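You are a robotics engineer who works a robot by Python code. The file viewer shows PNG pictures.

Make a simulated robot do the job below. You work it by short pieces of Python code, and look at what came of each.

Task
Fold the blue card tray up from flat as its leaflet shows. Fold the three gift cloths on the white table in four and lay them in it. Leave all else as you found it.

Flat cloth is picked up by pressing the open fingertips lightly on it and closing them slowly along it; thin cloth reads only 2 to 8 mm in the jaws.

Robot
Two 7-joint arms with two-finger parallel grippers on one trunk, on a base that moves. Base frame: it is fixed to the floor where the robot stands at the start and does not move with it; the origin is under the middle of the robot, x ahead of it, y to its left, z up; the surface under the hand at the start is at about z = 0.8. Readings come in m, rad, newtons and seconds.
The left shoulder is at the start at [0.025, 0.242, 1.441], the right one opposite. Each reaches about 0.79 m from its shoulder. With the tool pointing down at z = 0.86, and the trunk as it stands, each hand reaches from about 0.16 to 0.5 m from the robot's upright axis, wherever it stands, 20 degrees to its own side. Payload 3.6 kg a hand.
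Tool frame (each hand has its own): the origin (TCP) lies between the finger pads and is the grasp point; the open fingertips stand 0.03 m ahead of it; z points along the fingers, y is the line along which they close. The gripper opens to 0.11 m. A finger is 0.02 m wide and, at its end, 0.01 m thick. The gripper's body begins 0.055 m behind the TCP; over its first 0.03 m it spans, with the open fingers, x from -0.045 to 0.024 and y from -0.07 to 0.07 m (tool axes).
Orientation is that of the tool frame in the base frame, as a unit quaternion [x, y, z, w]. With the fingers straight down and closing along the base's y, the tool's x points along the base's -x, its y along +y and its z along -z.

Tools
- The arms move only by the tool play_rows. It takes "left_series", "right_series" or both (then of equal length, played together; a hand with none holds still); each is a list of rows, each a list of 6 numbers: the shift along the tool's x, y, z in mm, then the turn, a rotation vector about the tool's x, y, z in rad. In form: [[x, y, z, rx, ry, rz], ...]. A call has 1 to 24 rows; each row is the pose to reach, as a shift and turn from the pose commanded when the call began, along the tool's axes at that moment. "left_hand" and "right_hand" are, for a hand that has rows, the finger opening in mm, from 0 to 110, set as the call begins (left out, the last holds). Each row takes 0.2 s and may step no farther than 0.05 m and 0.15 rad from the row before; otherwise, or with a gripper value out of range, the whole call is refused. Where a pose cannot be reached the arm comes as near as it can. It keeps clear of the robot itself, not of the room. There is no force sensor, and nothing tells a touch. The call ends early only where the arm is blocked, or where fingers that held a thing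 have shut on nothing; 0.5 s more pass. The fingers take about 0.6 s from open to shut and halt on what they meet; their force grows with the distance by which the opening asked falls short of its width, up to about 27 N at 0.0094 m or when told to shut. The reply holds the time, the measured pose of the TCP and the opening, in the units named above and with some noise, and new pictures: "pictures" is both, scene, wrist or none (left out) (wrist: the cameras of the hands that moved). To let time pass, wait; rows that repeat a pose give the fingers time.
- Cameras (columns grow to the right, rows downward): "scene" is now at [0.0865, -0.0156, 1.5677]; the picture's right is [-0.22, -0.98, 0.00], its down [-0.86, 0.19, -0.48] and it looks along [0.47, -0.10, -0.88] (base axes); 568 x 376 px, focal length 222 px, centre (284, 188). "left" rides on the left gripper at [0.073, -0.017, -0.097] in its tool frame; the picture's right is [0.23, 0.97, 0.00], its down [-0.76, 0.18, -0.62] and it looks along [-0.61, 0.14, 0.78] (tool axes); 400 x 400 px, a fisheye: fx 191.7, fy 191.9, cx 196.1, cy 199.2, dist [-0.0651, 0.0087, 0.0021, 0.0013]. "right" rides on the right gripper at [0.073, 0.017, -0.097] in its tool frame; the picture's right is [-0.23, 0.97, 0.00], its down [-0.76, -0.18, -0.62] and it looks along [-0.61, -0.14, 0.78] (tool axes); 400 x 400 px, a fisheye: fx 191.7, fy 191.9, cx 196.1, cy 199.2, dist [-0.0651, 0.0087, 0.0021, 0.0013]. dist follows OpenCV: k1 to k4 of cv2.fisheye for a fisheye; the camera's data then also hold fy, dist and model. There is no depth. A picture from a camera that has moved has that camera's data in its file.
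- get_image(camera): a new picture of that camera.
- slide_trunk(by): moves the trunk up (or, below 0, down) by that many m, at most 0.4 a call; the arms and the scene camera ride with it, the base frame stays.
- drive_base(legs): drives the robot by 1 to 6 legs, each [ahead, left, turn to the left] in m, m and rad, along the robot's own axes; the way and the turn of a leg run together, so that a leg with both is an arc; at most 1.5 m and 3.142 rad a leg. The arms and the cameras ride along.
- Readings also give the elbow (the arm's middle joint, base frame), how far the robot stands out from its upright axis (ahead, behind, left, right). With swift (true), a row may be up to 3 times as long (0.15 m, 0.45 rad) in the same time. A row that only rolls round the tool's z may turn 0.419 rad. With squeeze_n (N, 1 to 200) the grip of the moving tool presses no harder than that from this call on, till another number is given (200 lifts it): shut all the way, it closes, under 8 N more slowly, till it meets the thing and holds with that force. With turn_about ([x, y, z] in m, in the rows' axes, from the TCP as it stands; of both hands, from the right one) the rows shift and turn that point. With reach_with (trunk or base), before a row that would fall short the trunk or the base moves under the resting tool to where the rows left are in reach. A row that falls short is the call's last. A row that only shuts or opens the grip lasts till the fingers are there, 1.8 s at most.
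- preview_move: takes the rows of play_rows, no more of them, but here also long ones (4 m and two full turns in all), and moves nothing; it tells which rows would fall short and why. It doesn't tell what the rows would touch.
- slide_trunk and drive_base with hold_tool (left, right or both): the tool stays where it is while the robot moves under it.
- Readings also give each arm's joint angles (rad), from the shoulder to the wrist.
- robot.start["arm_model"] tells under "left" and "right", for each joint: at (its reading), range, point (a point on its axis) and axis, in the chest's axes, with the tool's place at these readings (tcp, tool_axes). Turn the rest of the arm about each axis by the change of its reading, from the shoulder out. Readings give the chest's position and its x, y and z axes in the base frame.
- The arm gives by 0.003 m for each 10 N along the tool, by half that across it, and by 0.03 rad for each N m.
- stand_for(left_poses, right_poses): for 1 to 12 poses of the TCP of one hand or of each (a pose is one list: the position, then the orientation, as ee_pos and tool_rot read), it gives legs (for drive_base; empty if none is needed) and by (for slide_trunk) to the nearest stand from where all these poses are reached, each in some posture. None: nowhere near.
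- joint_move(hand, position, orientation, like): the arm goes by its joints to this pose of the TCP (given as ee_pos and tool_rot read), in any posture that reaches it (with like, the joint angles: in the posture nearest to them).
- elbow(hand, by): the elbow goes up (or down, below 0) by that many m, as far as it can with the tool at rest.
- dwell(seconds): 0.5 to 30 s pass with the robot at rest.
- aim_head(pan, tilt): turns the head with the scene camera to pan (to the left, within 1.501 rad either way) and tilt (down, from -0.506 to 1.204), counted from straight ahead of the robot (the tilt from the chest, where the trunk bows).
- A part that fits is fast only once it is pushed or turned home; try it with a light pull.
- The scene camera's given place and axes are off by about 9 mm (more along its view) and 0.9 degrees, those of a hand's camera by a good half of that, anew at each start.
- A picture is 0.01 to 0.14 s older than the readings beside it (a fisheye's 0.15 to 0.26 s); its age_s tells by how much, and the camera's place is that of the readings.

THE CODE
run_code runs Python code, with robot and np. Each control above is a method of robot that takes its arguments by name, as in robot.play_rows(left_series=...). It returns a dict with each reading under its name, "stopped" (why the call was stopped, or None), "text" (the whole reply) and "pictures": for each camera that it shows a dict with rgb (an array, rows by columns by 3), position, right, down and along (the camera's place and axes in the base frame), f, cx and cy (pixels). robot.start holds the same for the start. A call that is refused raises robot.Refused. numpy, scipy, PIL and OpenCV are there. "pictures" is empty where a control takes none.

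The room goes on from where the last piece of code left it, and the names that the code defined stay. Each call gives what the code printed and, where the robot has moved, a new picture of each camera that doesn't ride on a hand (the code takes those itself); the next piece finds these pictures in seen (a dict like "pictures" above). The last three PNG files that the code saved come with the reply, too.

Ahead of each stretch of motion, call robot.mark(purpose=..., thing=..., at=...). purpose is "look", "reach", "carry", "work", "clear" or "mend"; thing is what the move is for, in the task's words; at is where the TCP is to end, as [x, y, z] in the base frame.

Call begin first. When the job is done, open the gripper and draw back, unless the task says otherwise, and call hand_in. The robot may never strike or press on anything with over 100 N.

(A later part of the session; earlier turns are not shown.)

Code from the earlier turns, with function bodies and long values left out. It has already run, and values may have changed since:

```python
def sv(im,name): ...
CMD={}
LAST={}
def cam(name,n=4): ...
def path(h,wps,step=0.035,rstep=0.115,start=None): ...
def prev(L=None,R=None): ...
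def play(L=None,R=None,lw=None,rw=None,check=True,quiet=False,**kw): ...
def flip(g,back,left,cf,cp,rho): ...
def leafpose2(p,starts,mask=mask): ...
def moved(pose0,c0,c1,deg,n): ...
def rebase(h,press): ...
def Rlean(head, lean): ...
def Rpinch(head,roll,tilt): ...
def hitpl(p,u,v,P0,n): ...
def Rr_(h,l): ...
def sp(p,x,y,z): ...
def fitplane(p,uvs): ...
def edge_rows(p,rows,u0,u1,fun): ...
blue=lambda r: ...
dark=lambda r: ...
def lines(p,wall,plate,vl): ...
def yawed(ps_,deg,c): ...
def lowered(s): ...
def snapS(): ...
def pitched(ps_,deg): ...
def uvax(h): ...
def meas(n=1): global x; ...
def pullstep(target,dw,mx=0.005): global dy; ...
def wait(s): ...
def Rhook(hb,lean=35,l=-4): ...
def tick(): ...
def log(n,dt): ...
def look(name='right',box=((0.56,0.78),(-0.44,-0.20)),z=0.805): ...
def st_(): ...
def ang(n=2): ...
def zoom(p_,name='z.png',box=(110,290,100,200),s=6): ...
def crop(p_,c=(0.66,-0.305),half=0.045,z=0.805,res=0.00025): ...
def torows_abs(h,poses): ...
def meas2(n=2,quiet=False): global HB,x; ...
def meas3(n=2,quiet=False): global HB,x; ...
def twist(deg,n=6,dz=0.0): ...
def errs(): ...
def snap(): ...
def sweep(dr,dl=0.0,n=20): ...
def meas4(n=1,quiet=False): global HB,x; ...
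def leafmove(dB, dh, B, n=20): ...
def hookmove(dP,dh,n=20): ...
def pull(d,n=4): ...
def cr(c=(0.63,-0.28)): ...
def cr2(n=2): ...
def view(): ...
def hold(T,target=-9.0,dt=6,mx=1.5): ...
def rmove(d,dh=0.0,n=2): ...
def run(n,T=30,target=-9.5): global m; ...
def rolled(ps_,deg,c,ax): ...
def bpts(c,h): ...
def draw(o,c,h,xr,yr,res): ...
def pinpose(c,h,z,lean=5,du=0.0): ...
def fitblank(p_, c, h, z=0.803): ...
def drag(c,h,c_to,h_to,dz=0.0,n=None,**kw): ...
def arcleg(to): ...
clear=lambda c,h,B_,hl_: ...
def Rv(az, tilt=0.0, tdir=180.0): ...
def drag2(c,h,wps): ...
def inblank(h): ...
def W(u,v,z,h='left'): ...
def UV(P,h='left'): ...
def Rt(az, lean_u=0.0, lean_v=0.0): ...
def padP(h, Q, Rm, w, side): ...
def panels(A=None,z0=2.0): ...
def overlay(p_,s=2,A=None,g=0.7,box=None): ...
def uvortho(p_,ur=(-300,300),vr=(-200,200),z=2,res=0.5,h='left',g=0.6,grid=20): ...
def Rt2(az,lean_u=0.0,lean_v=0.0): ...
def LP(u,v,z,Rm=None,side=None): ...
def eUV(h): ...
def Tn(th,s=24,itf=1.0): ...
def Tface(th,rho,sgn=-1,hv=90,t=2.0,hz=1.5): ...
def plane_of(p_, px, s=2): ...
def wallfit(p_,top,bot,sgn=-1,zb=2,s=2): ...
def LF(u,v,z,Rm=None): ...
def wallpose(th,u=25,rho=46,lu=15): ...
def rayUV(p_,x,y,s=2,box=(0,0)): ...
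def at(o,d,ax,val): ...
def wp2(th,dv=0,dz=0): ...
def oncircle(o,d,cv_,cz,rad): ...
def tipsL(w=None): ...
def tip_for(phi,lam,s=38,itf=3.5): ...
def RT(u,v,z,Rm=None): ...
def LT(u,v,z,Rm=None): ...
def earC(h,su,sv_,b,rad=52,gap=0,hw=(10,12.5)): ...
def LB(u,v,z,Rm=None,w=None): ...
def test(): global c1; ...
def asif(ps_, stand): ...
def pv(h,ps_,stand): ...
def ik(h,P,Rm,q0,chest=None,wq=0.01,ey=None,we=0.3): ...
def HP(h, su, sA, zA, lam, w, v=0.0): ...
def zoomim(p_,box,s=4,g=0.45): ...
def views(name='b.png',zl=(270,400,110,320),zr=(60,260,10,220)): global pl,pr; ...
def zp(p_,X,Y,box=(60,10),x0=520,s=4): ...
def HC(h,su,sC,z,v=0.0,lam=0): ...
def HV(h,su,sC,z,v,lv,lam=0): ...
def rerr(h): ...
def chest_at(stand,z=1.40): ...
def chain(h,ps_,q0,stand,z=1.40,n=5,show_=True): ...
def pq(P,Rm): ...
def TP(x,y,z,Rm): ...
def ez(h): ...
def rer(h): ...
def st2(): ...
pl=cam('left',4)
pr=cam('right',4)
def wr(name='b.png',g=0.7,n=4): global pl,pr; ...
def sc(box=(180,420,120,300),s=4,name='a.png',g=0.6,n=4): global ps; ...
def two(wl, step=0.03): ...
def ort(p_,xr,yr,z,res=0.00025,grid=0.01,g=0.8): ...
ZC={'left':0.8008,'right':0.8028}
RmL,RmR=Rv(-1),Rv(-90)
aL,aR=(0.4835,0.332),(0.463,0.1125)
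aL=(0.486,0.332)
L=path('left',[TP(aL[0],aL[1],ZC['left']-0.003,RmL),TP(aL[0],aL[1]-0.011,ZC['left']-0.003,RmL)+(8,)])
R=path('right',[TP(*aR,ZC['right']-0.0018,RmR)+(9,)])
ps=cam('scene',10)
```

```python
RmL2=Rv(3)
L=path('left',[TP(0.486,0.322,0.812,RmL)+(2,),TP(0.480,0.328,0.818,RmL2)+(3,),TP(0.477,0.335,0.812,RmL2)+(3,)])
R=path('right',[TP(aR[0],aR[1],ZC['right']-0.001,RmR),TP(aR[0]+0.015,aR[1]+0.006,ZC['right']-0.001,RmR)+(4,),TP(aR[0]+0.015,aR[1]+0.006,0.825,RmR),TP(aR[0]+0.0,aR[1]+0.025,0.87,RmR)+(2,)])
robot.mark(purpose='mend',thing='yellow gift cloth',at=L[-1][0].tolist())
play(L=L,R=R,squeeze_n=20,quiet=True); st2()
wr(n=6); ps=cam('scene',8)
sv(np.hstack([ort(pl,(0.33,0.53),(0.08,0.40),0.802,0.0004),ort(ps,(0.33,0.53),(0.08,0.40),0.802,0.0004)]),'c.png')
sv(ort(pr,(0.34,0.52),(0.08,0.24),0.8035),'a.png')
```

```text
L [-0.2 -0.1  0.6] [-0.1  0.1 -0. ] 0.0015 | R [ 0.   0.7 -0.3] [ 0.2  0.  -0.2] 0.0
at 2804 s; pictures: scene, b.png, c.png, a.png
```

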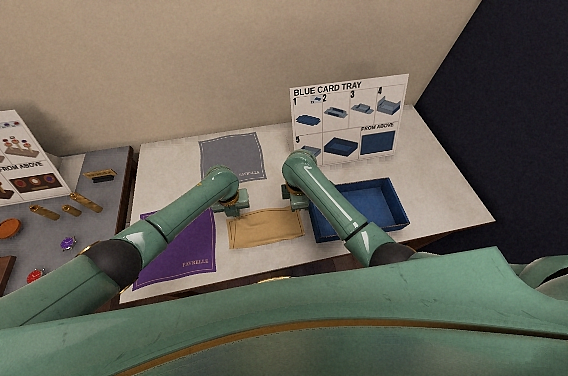

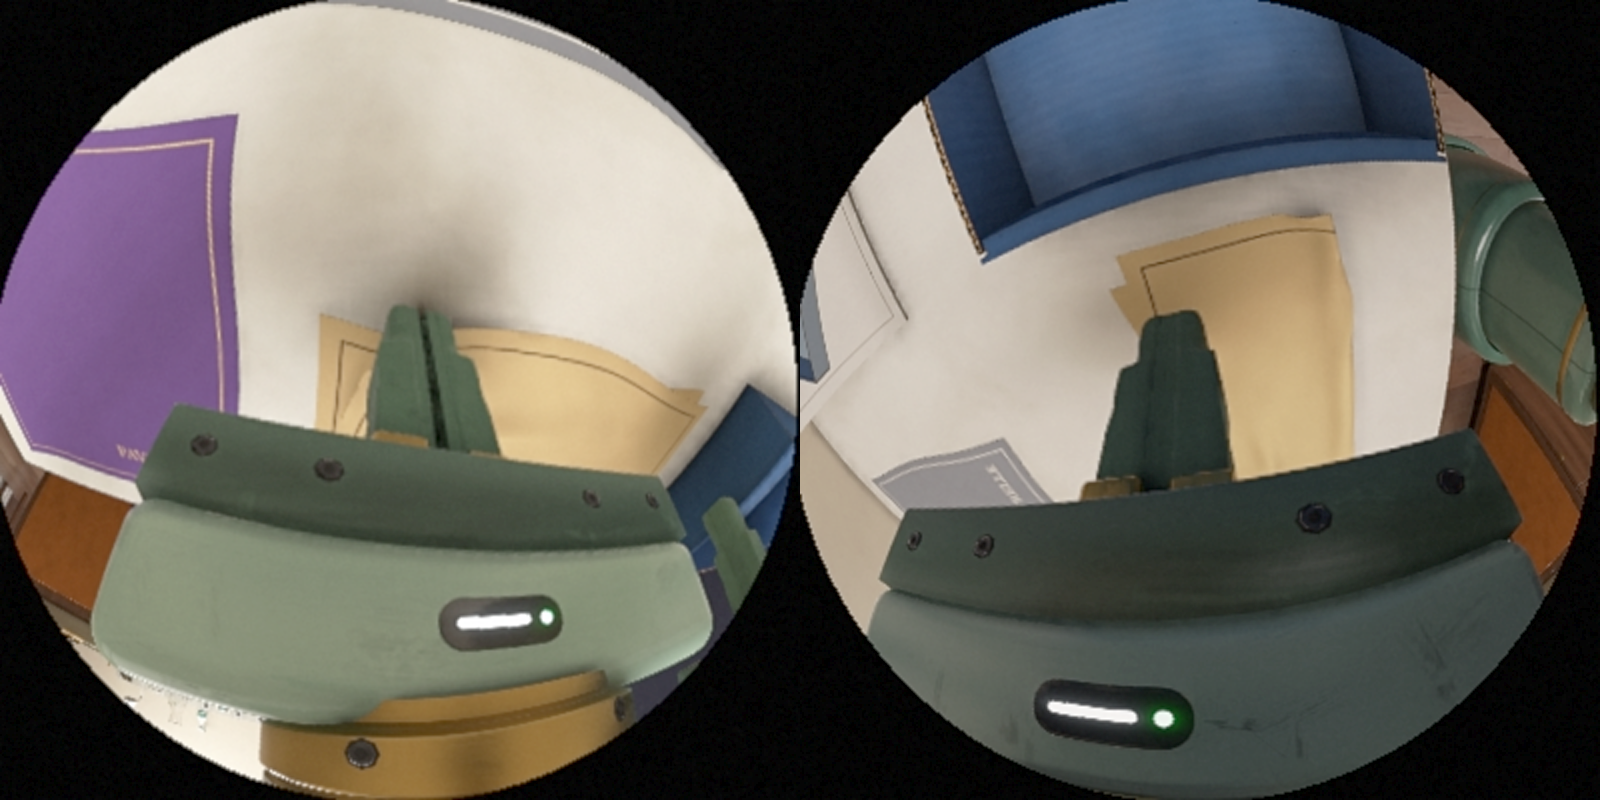

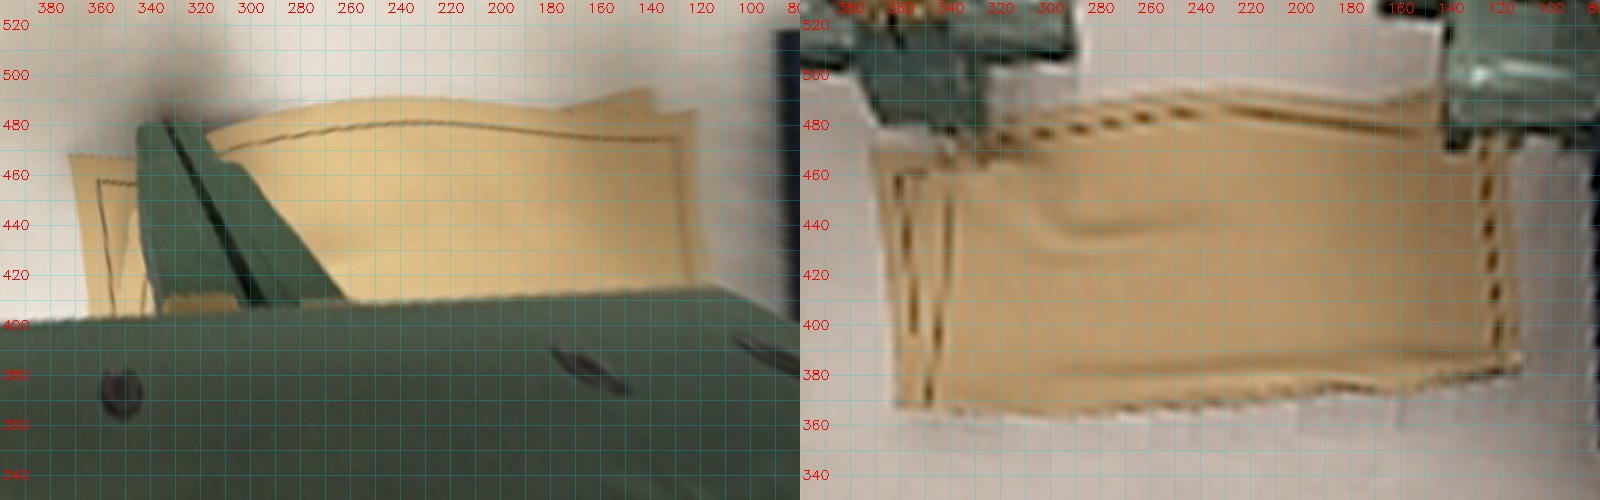

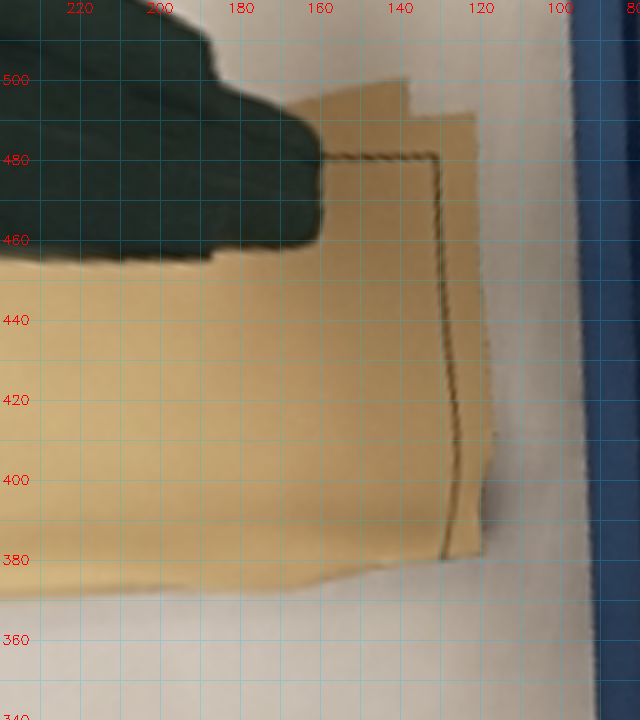

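```python
R=path('right',[TP(0.5055,0.146,0.82,RmR)+(2,),TP(0.5055,0.146,0.807,RmR),TP(0.5055,0.146,ZC['right']-0.0015,RmR)])
L=[CMD['left']]*(len(R)+1)+path('left',[TP(0.477,0.343,0.820,RmL2)+(2,),TP(0.474,0.352,0.816,Rv(6))+(3,),TP(0.472,0.352,0.807,Rv(6))+(2,)])
robot.mark(purpose='mend',thing='yellow gift cloth',at=L[-1][0].tolist())
play(L=L,R=R,quiet=True); st2()
wr(n=6); ps=cam('scene',8)
sv(np.hstack([ort(pl,(0.33,0.53),(0.08,0.40),0.802,0.0004),ort(ps,(0.33,0.53),(0.08,0.40),0.802,0.0004)]),'c.png')
sv(ort(pr,(0.34,0.52),(0.08,0.24),0.8035),'a.png')
```

```text
L [-0.5  0.1  0.6] [ 0.2  0.  -0.2] 0.0015 | R [0.7 0.3 1.9] [ 0.1 -0.2 -0.2] 0.0
at 2807 s; pictures: scene, b.png, c.png, a.png
```

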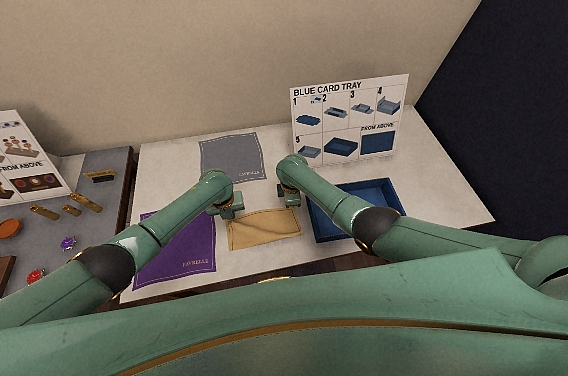

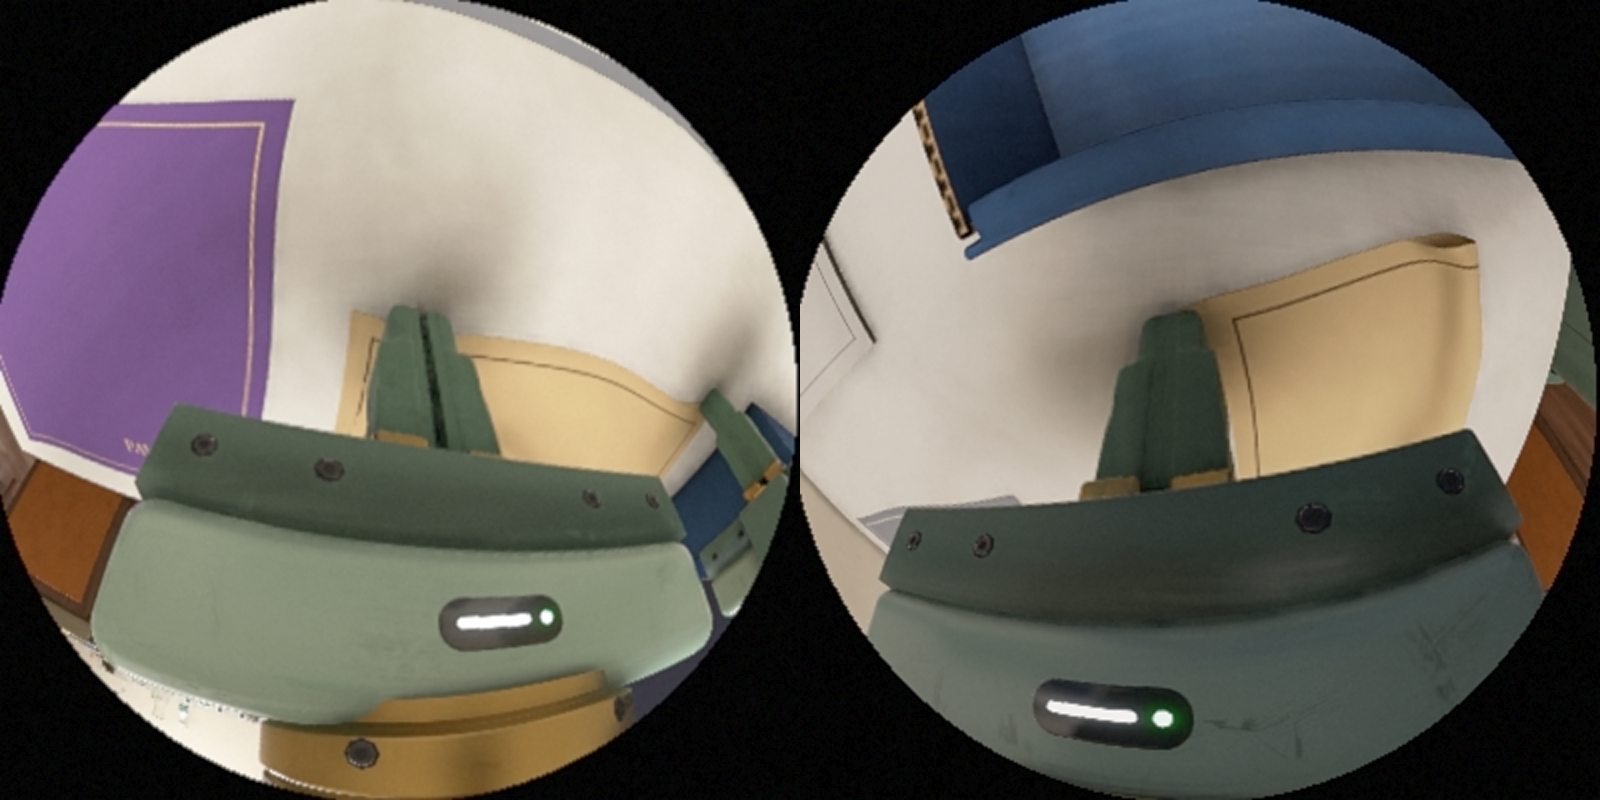

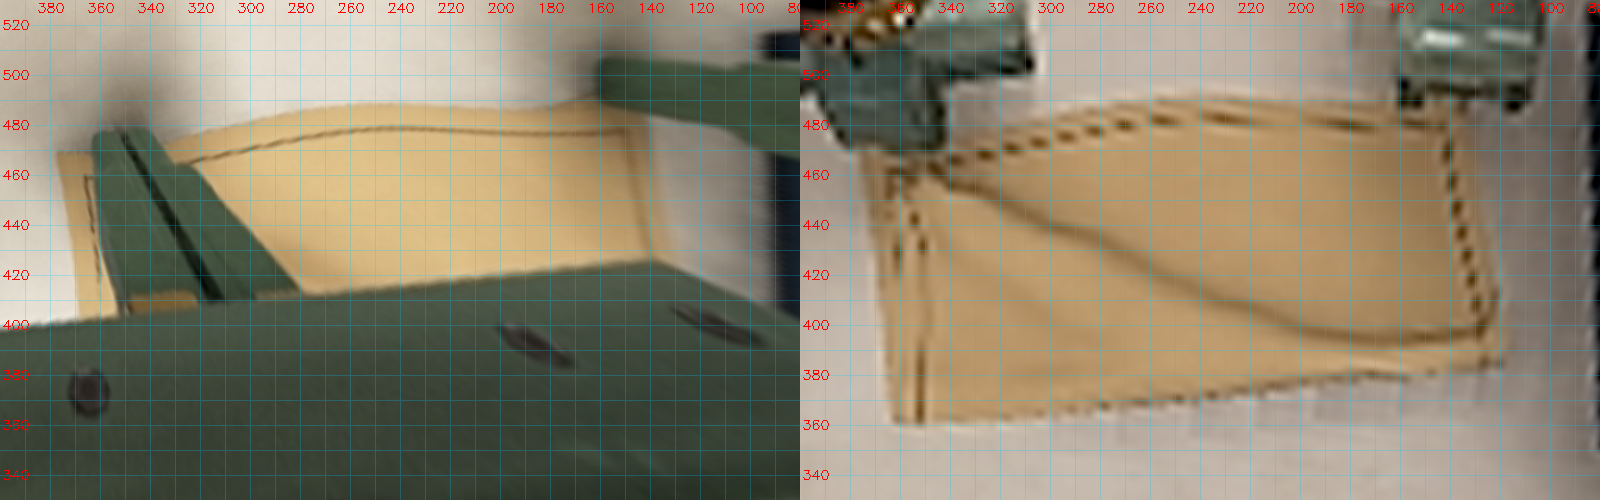

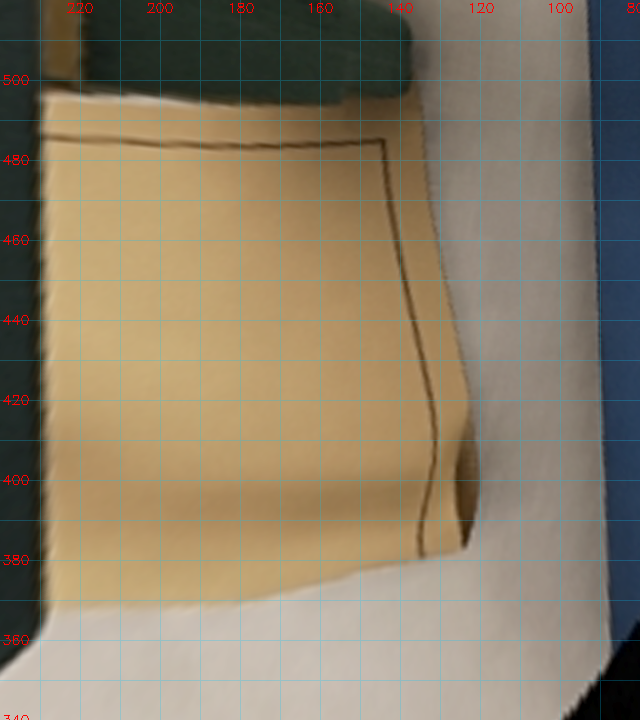

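```python
L=path('left',[TP(0.472,0.352,0.8045,Rv(6)),TP(0.471,0.357,0.8045,Rv(6))+(1,),TP(0.470,0.364,0.8045,Rv(6))+(2,),TP(0.470,0.366,0.83,Rv(6)),TP(0.45,0.42,0.93,Rv(30))+(4,)],rstep=0.14)
R=[CMD['right']]*4+path('right',[TP(0.5055,0.146,0.83,RmR),TP(0.43,0.235,0.90,Rv(8))],rstep=0.14)
print(len(L),len(R),prev(L,R))
robot.mark(purpose='clear',thing='yellow gift cloth',at=L[-1][0].tolist())
play(L=L[:5],R=R[:5],lw=30,quiet=True)
robot.mark(purpose='reach',thing='yellow gift cloth',at=R[-1][0].tolist())
play(L=L[5:],R=R[5:],rw=40,quiet=True); st2()
wr(n=6); ps=cam('scene',8)
sv(np.hstack([ort(pr,(0.33,0.53),(0.08,0.40),0.804,0.0004),ort(pl,(0.33,0.53),(0.08,0.40),0.802,0.0004)]),'c.png')
sc()
```

```text
9 18 every row is in reach
L [ 0.1 -0.1  0.3] [-0.1 -0.1  0.1] 0.0305 | R [-0.1  1.1  0.3] [0.1 0.1 0.1] 0.04
at 2811 s; pictures: scene, b.png, c.png, a.png
```

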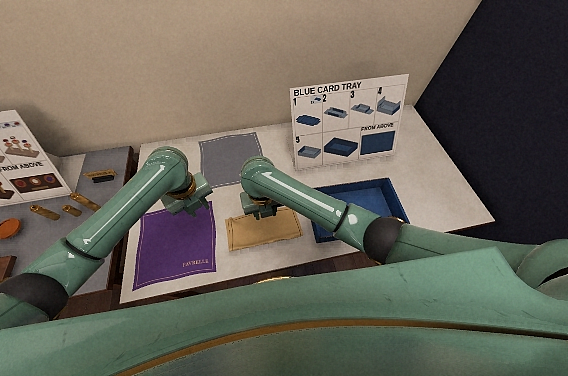

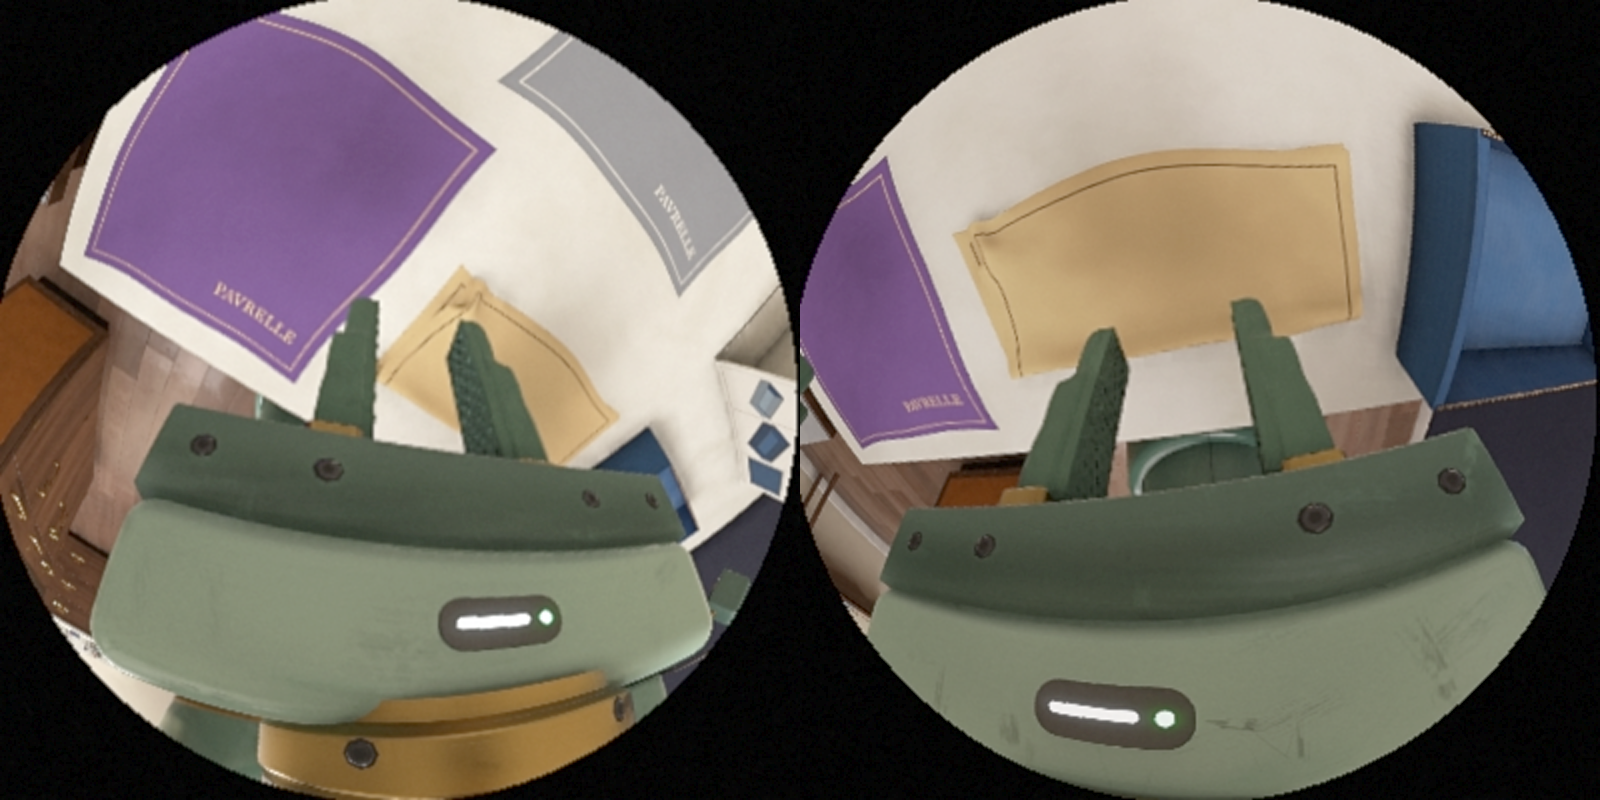

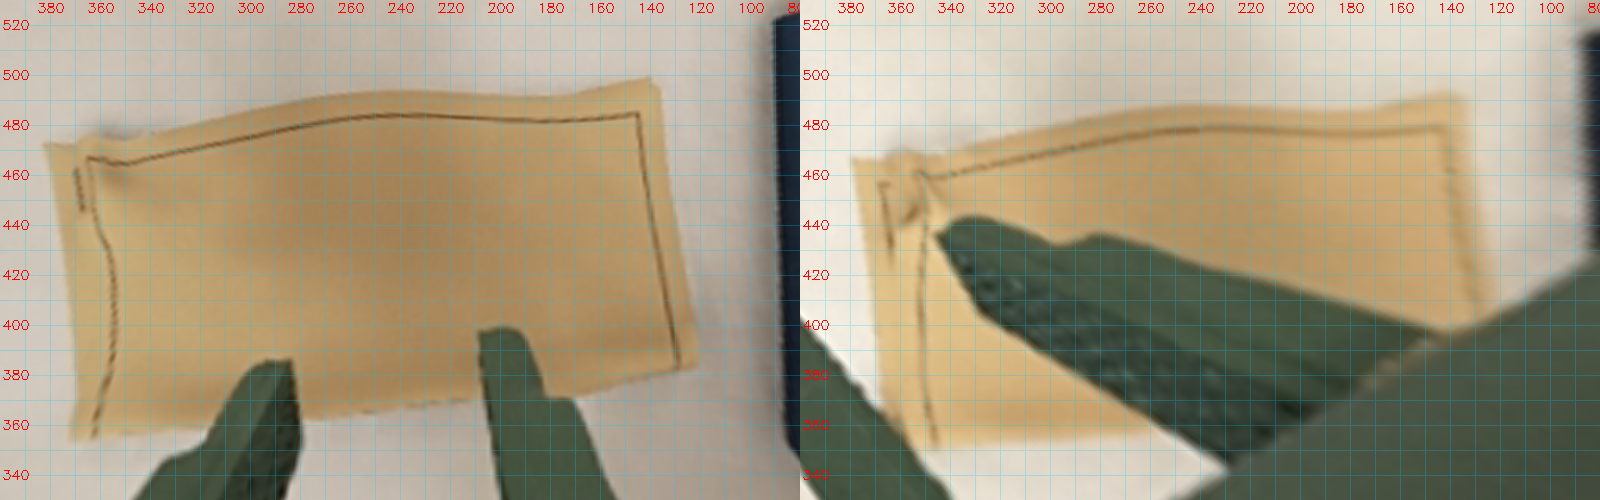

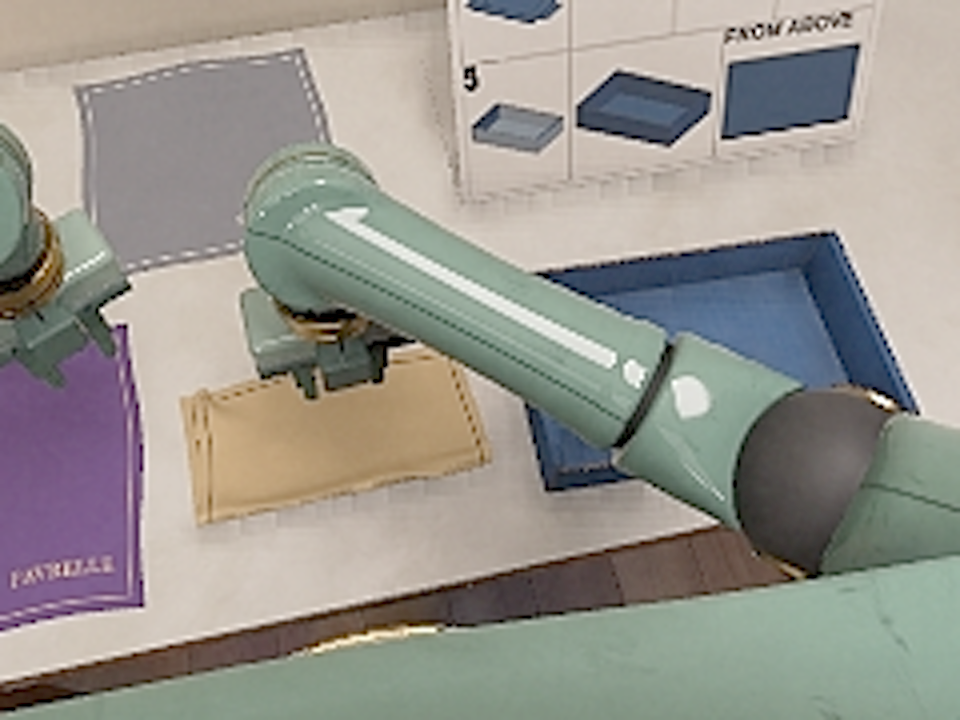

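```python
Rm2=Rv(6.7); g2=(0.428,0.252)
R=path('right',[TP(*g2,0.815,Rm2)+(3,),TP(*g2,0.807,Rm2),TP(*g2,0.8008,Rm2)+(2,)])
robot.mark(purpose='reach',thing='yellow gift cloth',at=R[-1][0].tolist())
play(R=R,quiet=True); st2()
wr(n=6)
sv(ort(pr,(0.36,0.53),(0.09,0.41),0.804,0.0003),'c.png')
```

```text
L [-0.1 -0.1  0.3] [-0.1 -0.1  0.1] 0.0305 | R [0.7 1.2 1.9] [ 0.  -0.2 -0. ] 0.0399
at 2813 s; pictures: scene, b.png, c.png
```

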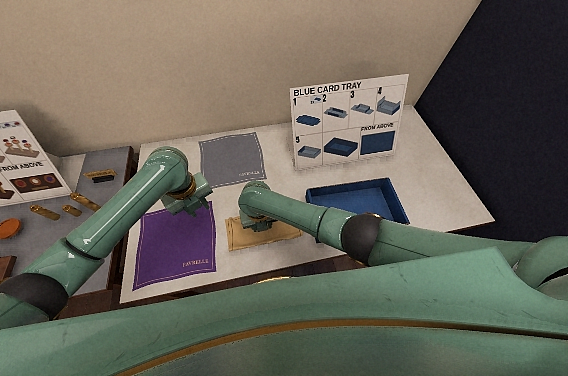

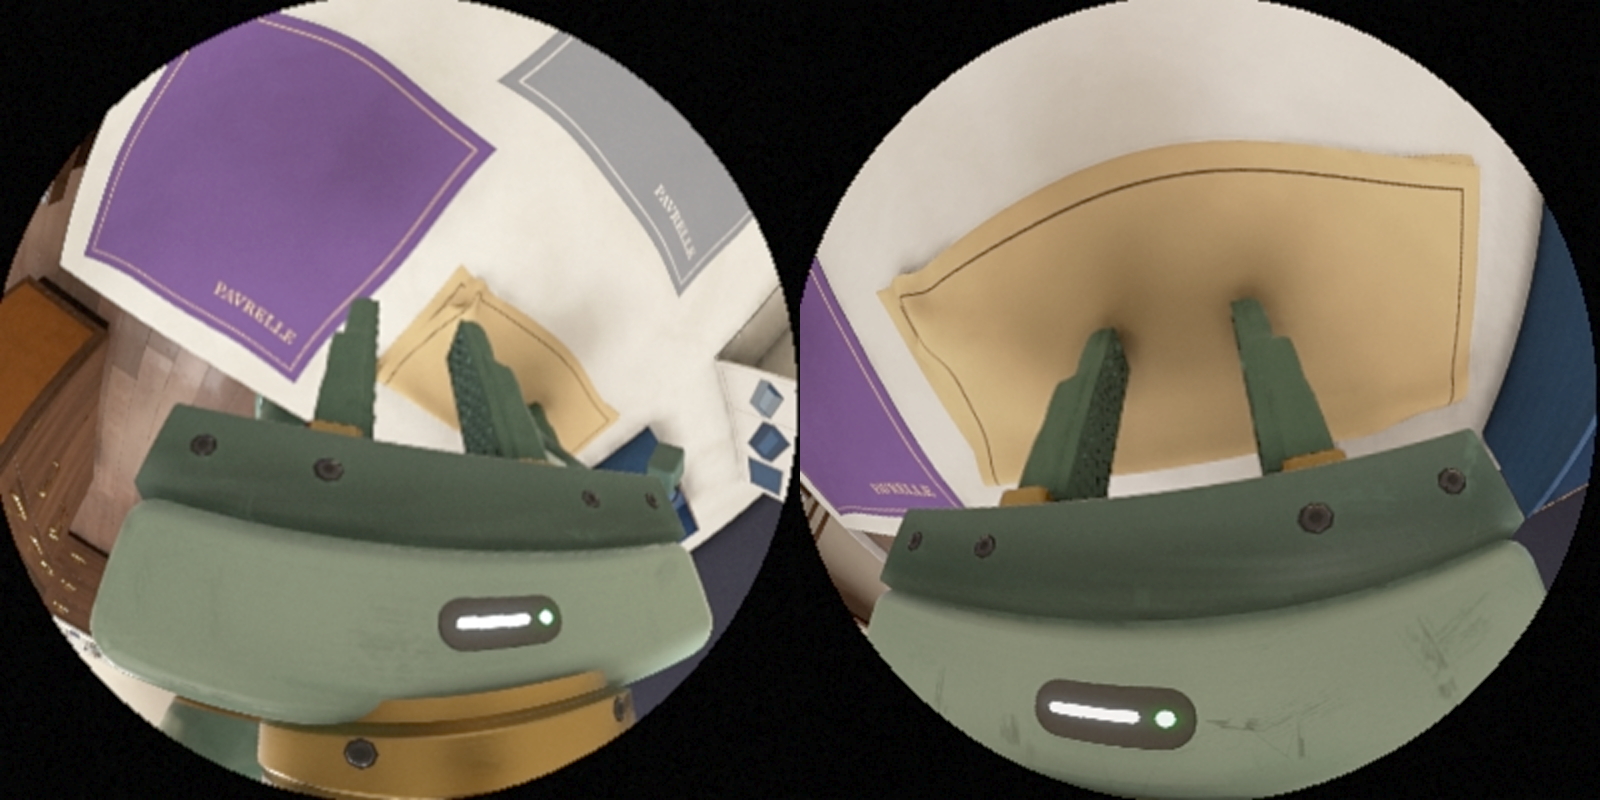

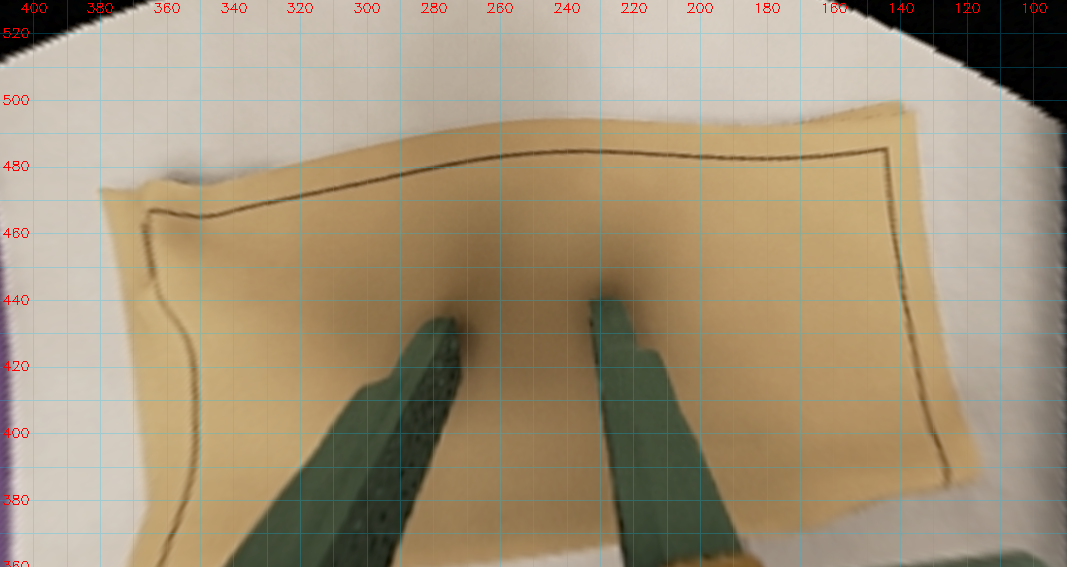

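```python
g2=(0.428,0.2512)
robot.mark(purpose='work',thing='yellow gift cloth',at=TP(*g2,0.7998,Rm2)[0].tolist())
play(R=path('right',[TP(*g2,0.7998,Rm2),TP(*g2,0.7998,Rm2)+(6,)]),rw=0,squeeze_n=7.5,quiet=True); st2(); print(LAST['t'])
wr(n=6)
sv(ort(pr,(0.34,0.53),(0.09,0.41),0.804,0.0003),'c.png')
```

```text
L [-0.3  0.1  0.4] [-0.1 -0.1  0.1] 0.0305 | R [0.5 1.9 2.8] [ 0.1 -0.3 -0. ] 0.0176
2814.8
at 2815 s; pictures: scene, b.png, c.png
```

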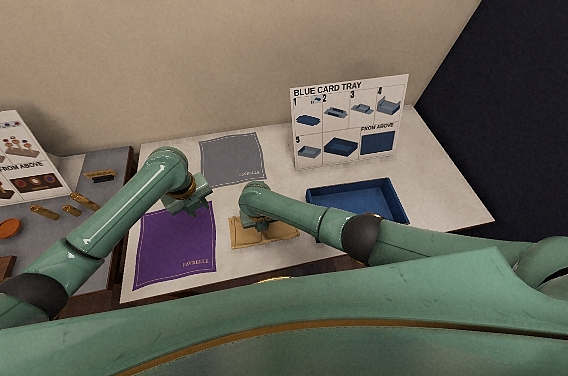

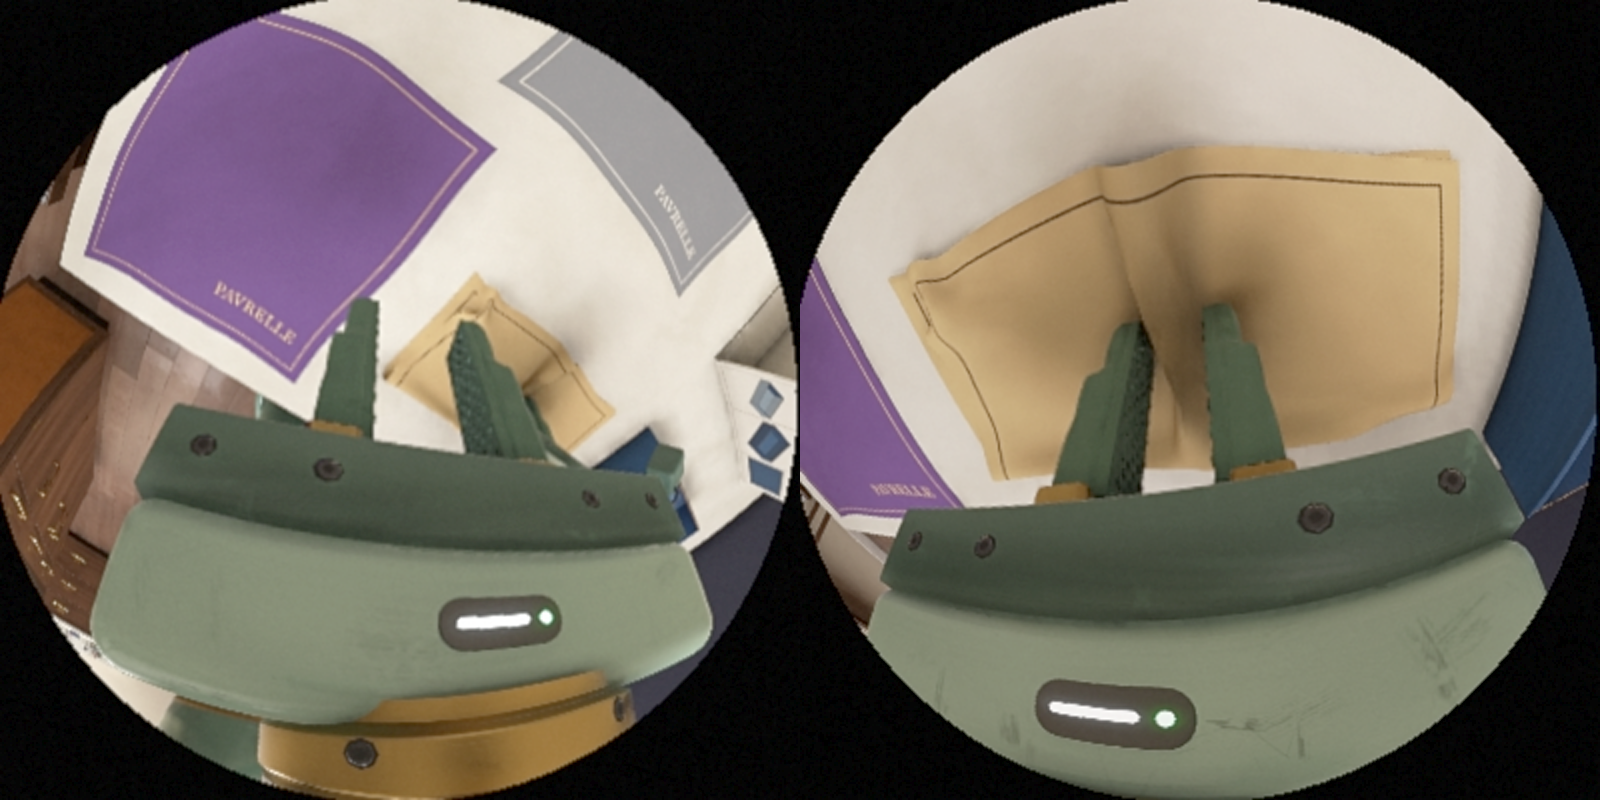

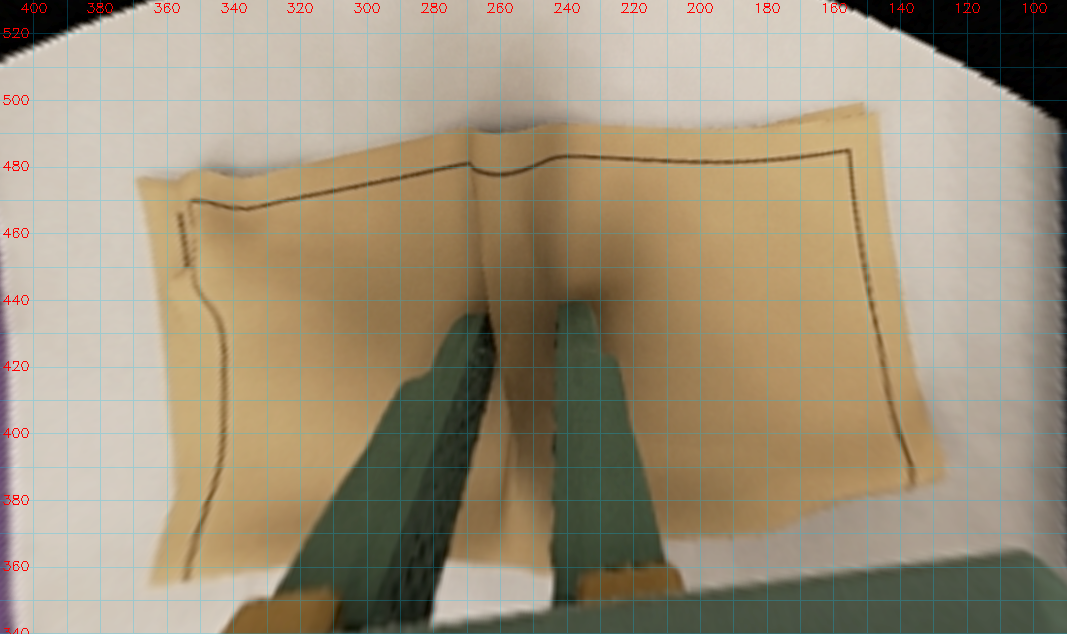

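```python
play(R=path('right',[TP(*g2,0.8005,Rm2),TP(*g2,0.8005,Rm2)+(3,)]),rw=0,squeeze_n=20,quiet=True); st2(); print(LAST['t'])
wr(n=6)
sv(ort(pr,(0.34,0.53),(0.09,0.41),0.804,0.0003),'c.png')
```

```text
L [-0.5  0.   0.5] [-0.1 -0.1  0.1] 0.0305 | R [1.1 1.8 3.1] [ 0.1 -0.2  0.1] 0.0067
2815.7
at 2816 s; pictures: scene, b.png, c.png
```

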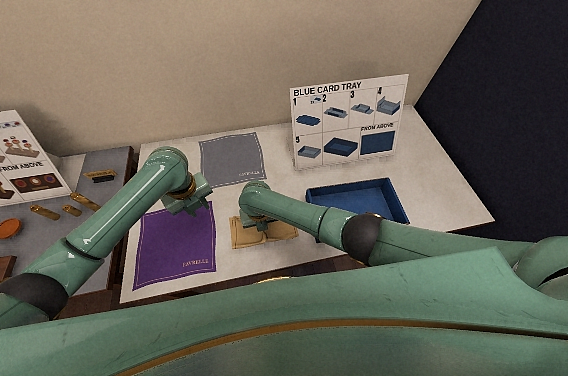

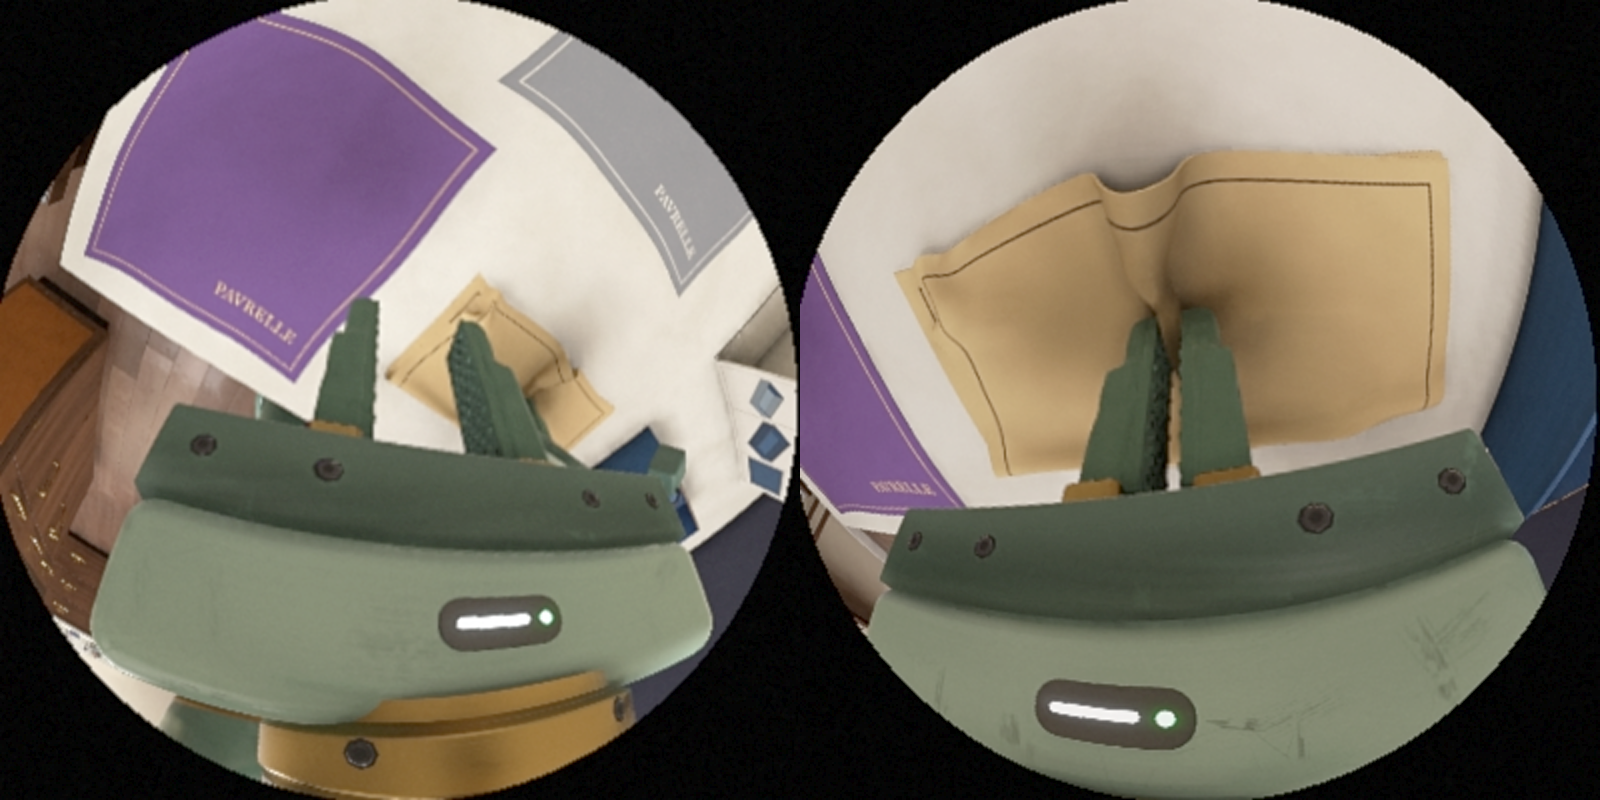

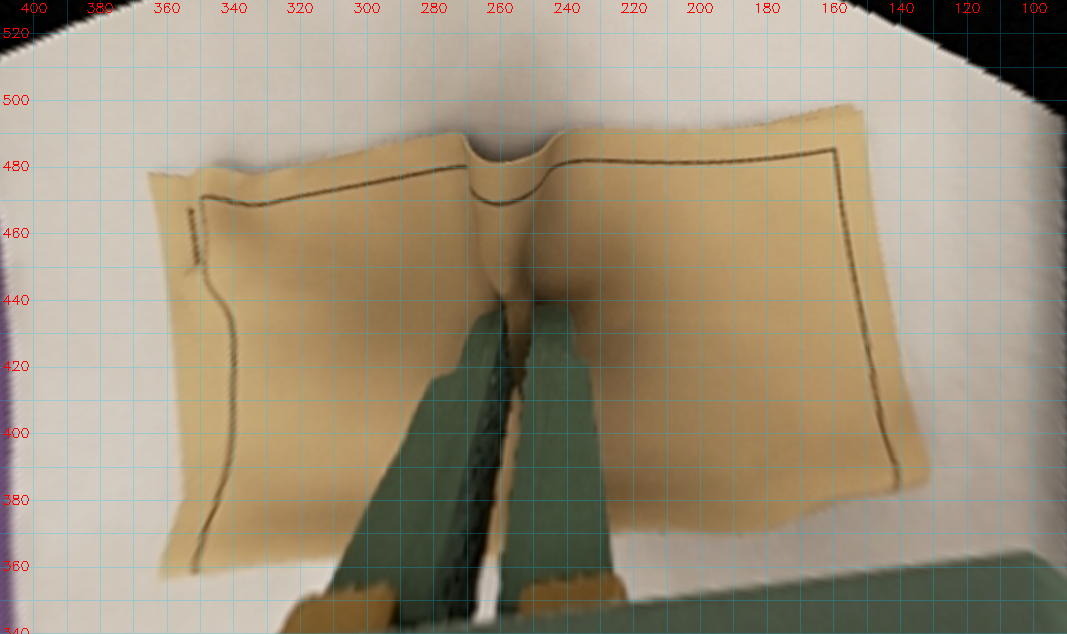

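```python
R=path('right',[TP(*g2,0.82,Rm2)+(2,),TP(0.43,0.25,0.93,Rm2)+(6,)])
robot.mark(purpose='work',thing='yellow gift cloth',at=R[-1][0].tolist())
play(R=R,rw=0,squeeze_n=200,quiet=True); st2()
wr(n=4); sc()
```

```text
L [-0.5  0.3  0.8] [-0.1 -0.1  0.1] 0.0305 | R [0.3 0.5 0.5] [0.2 0.  0.2] 0.003
at 2819 s; pictures: scene, b.png, a.png
```

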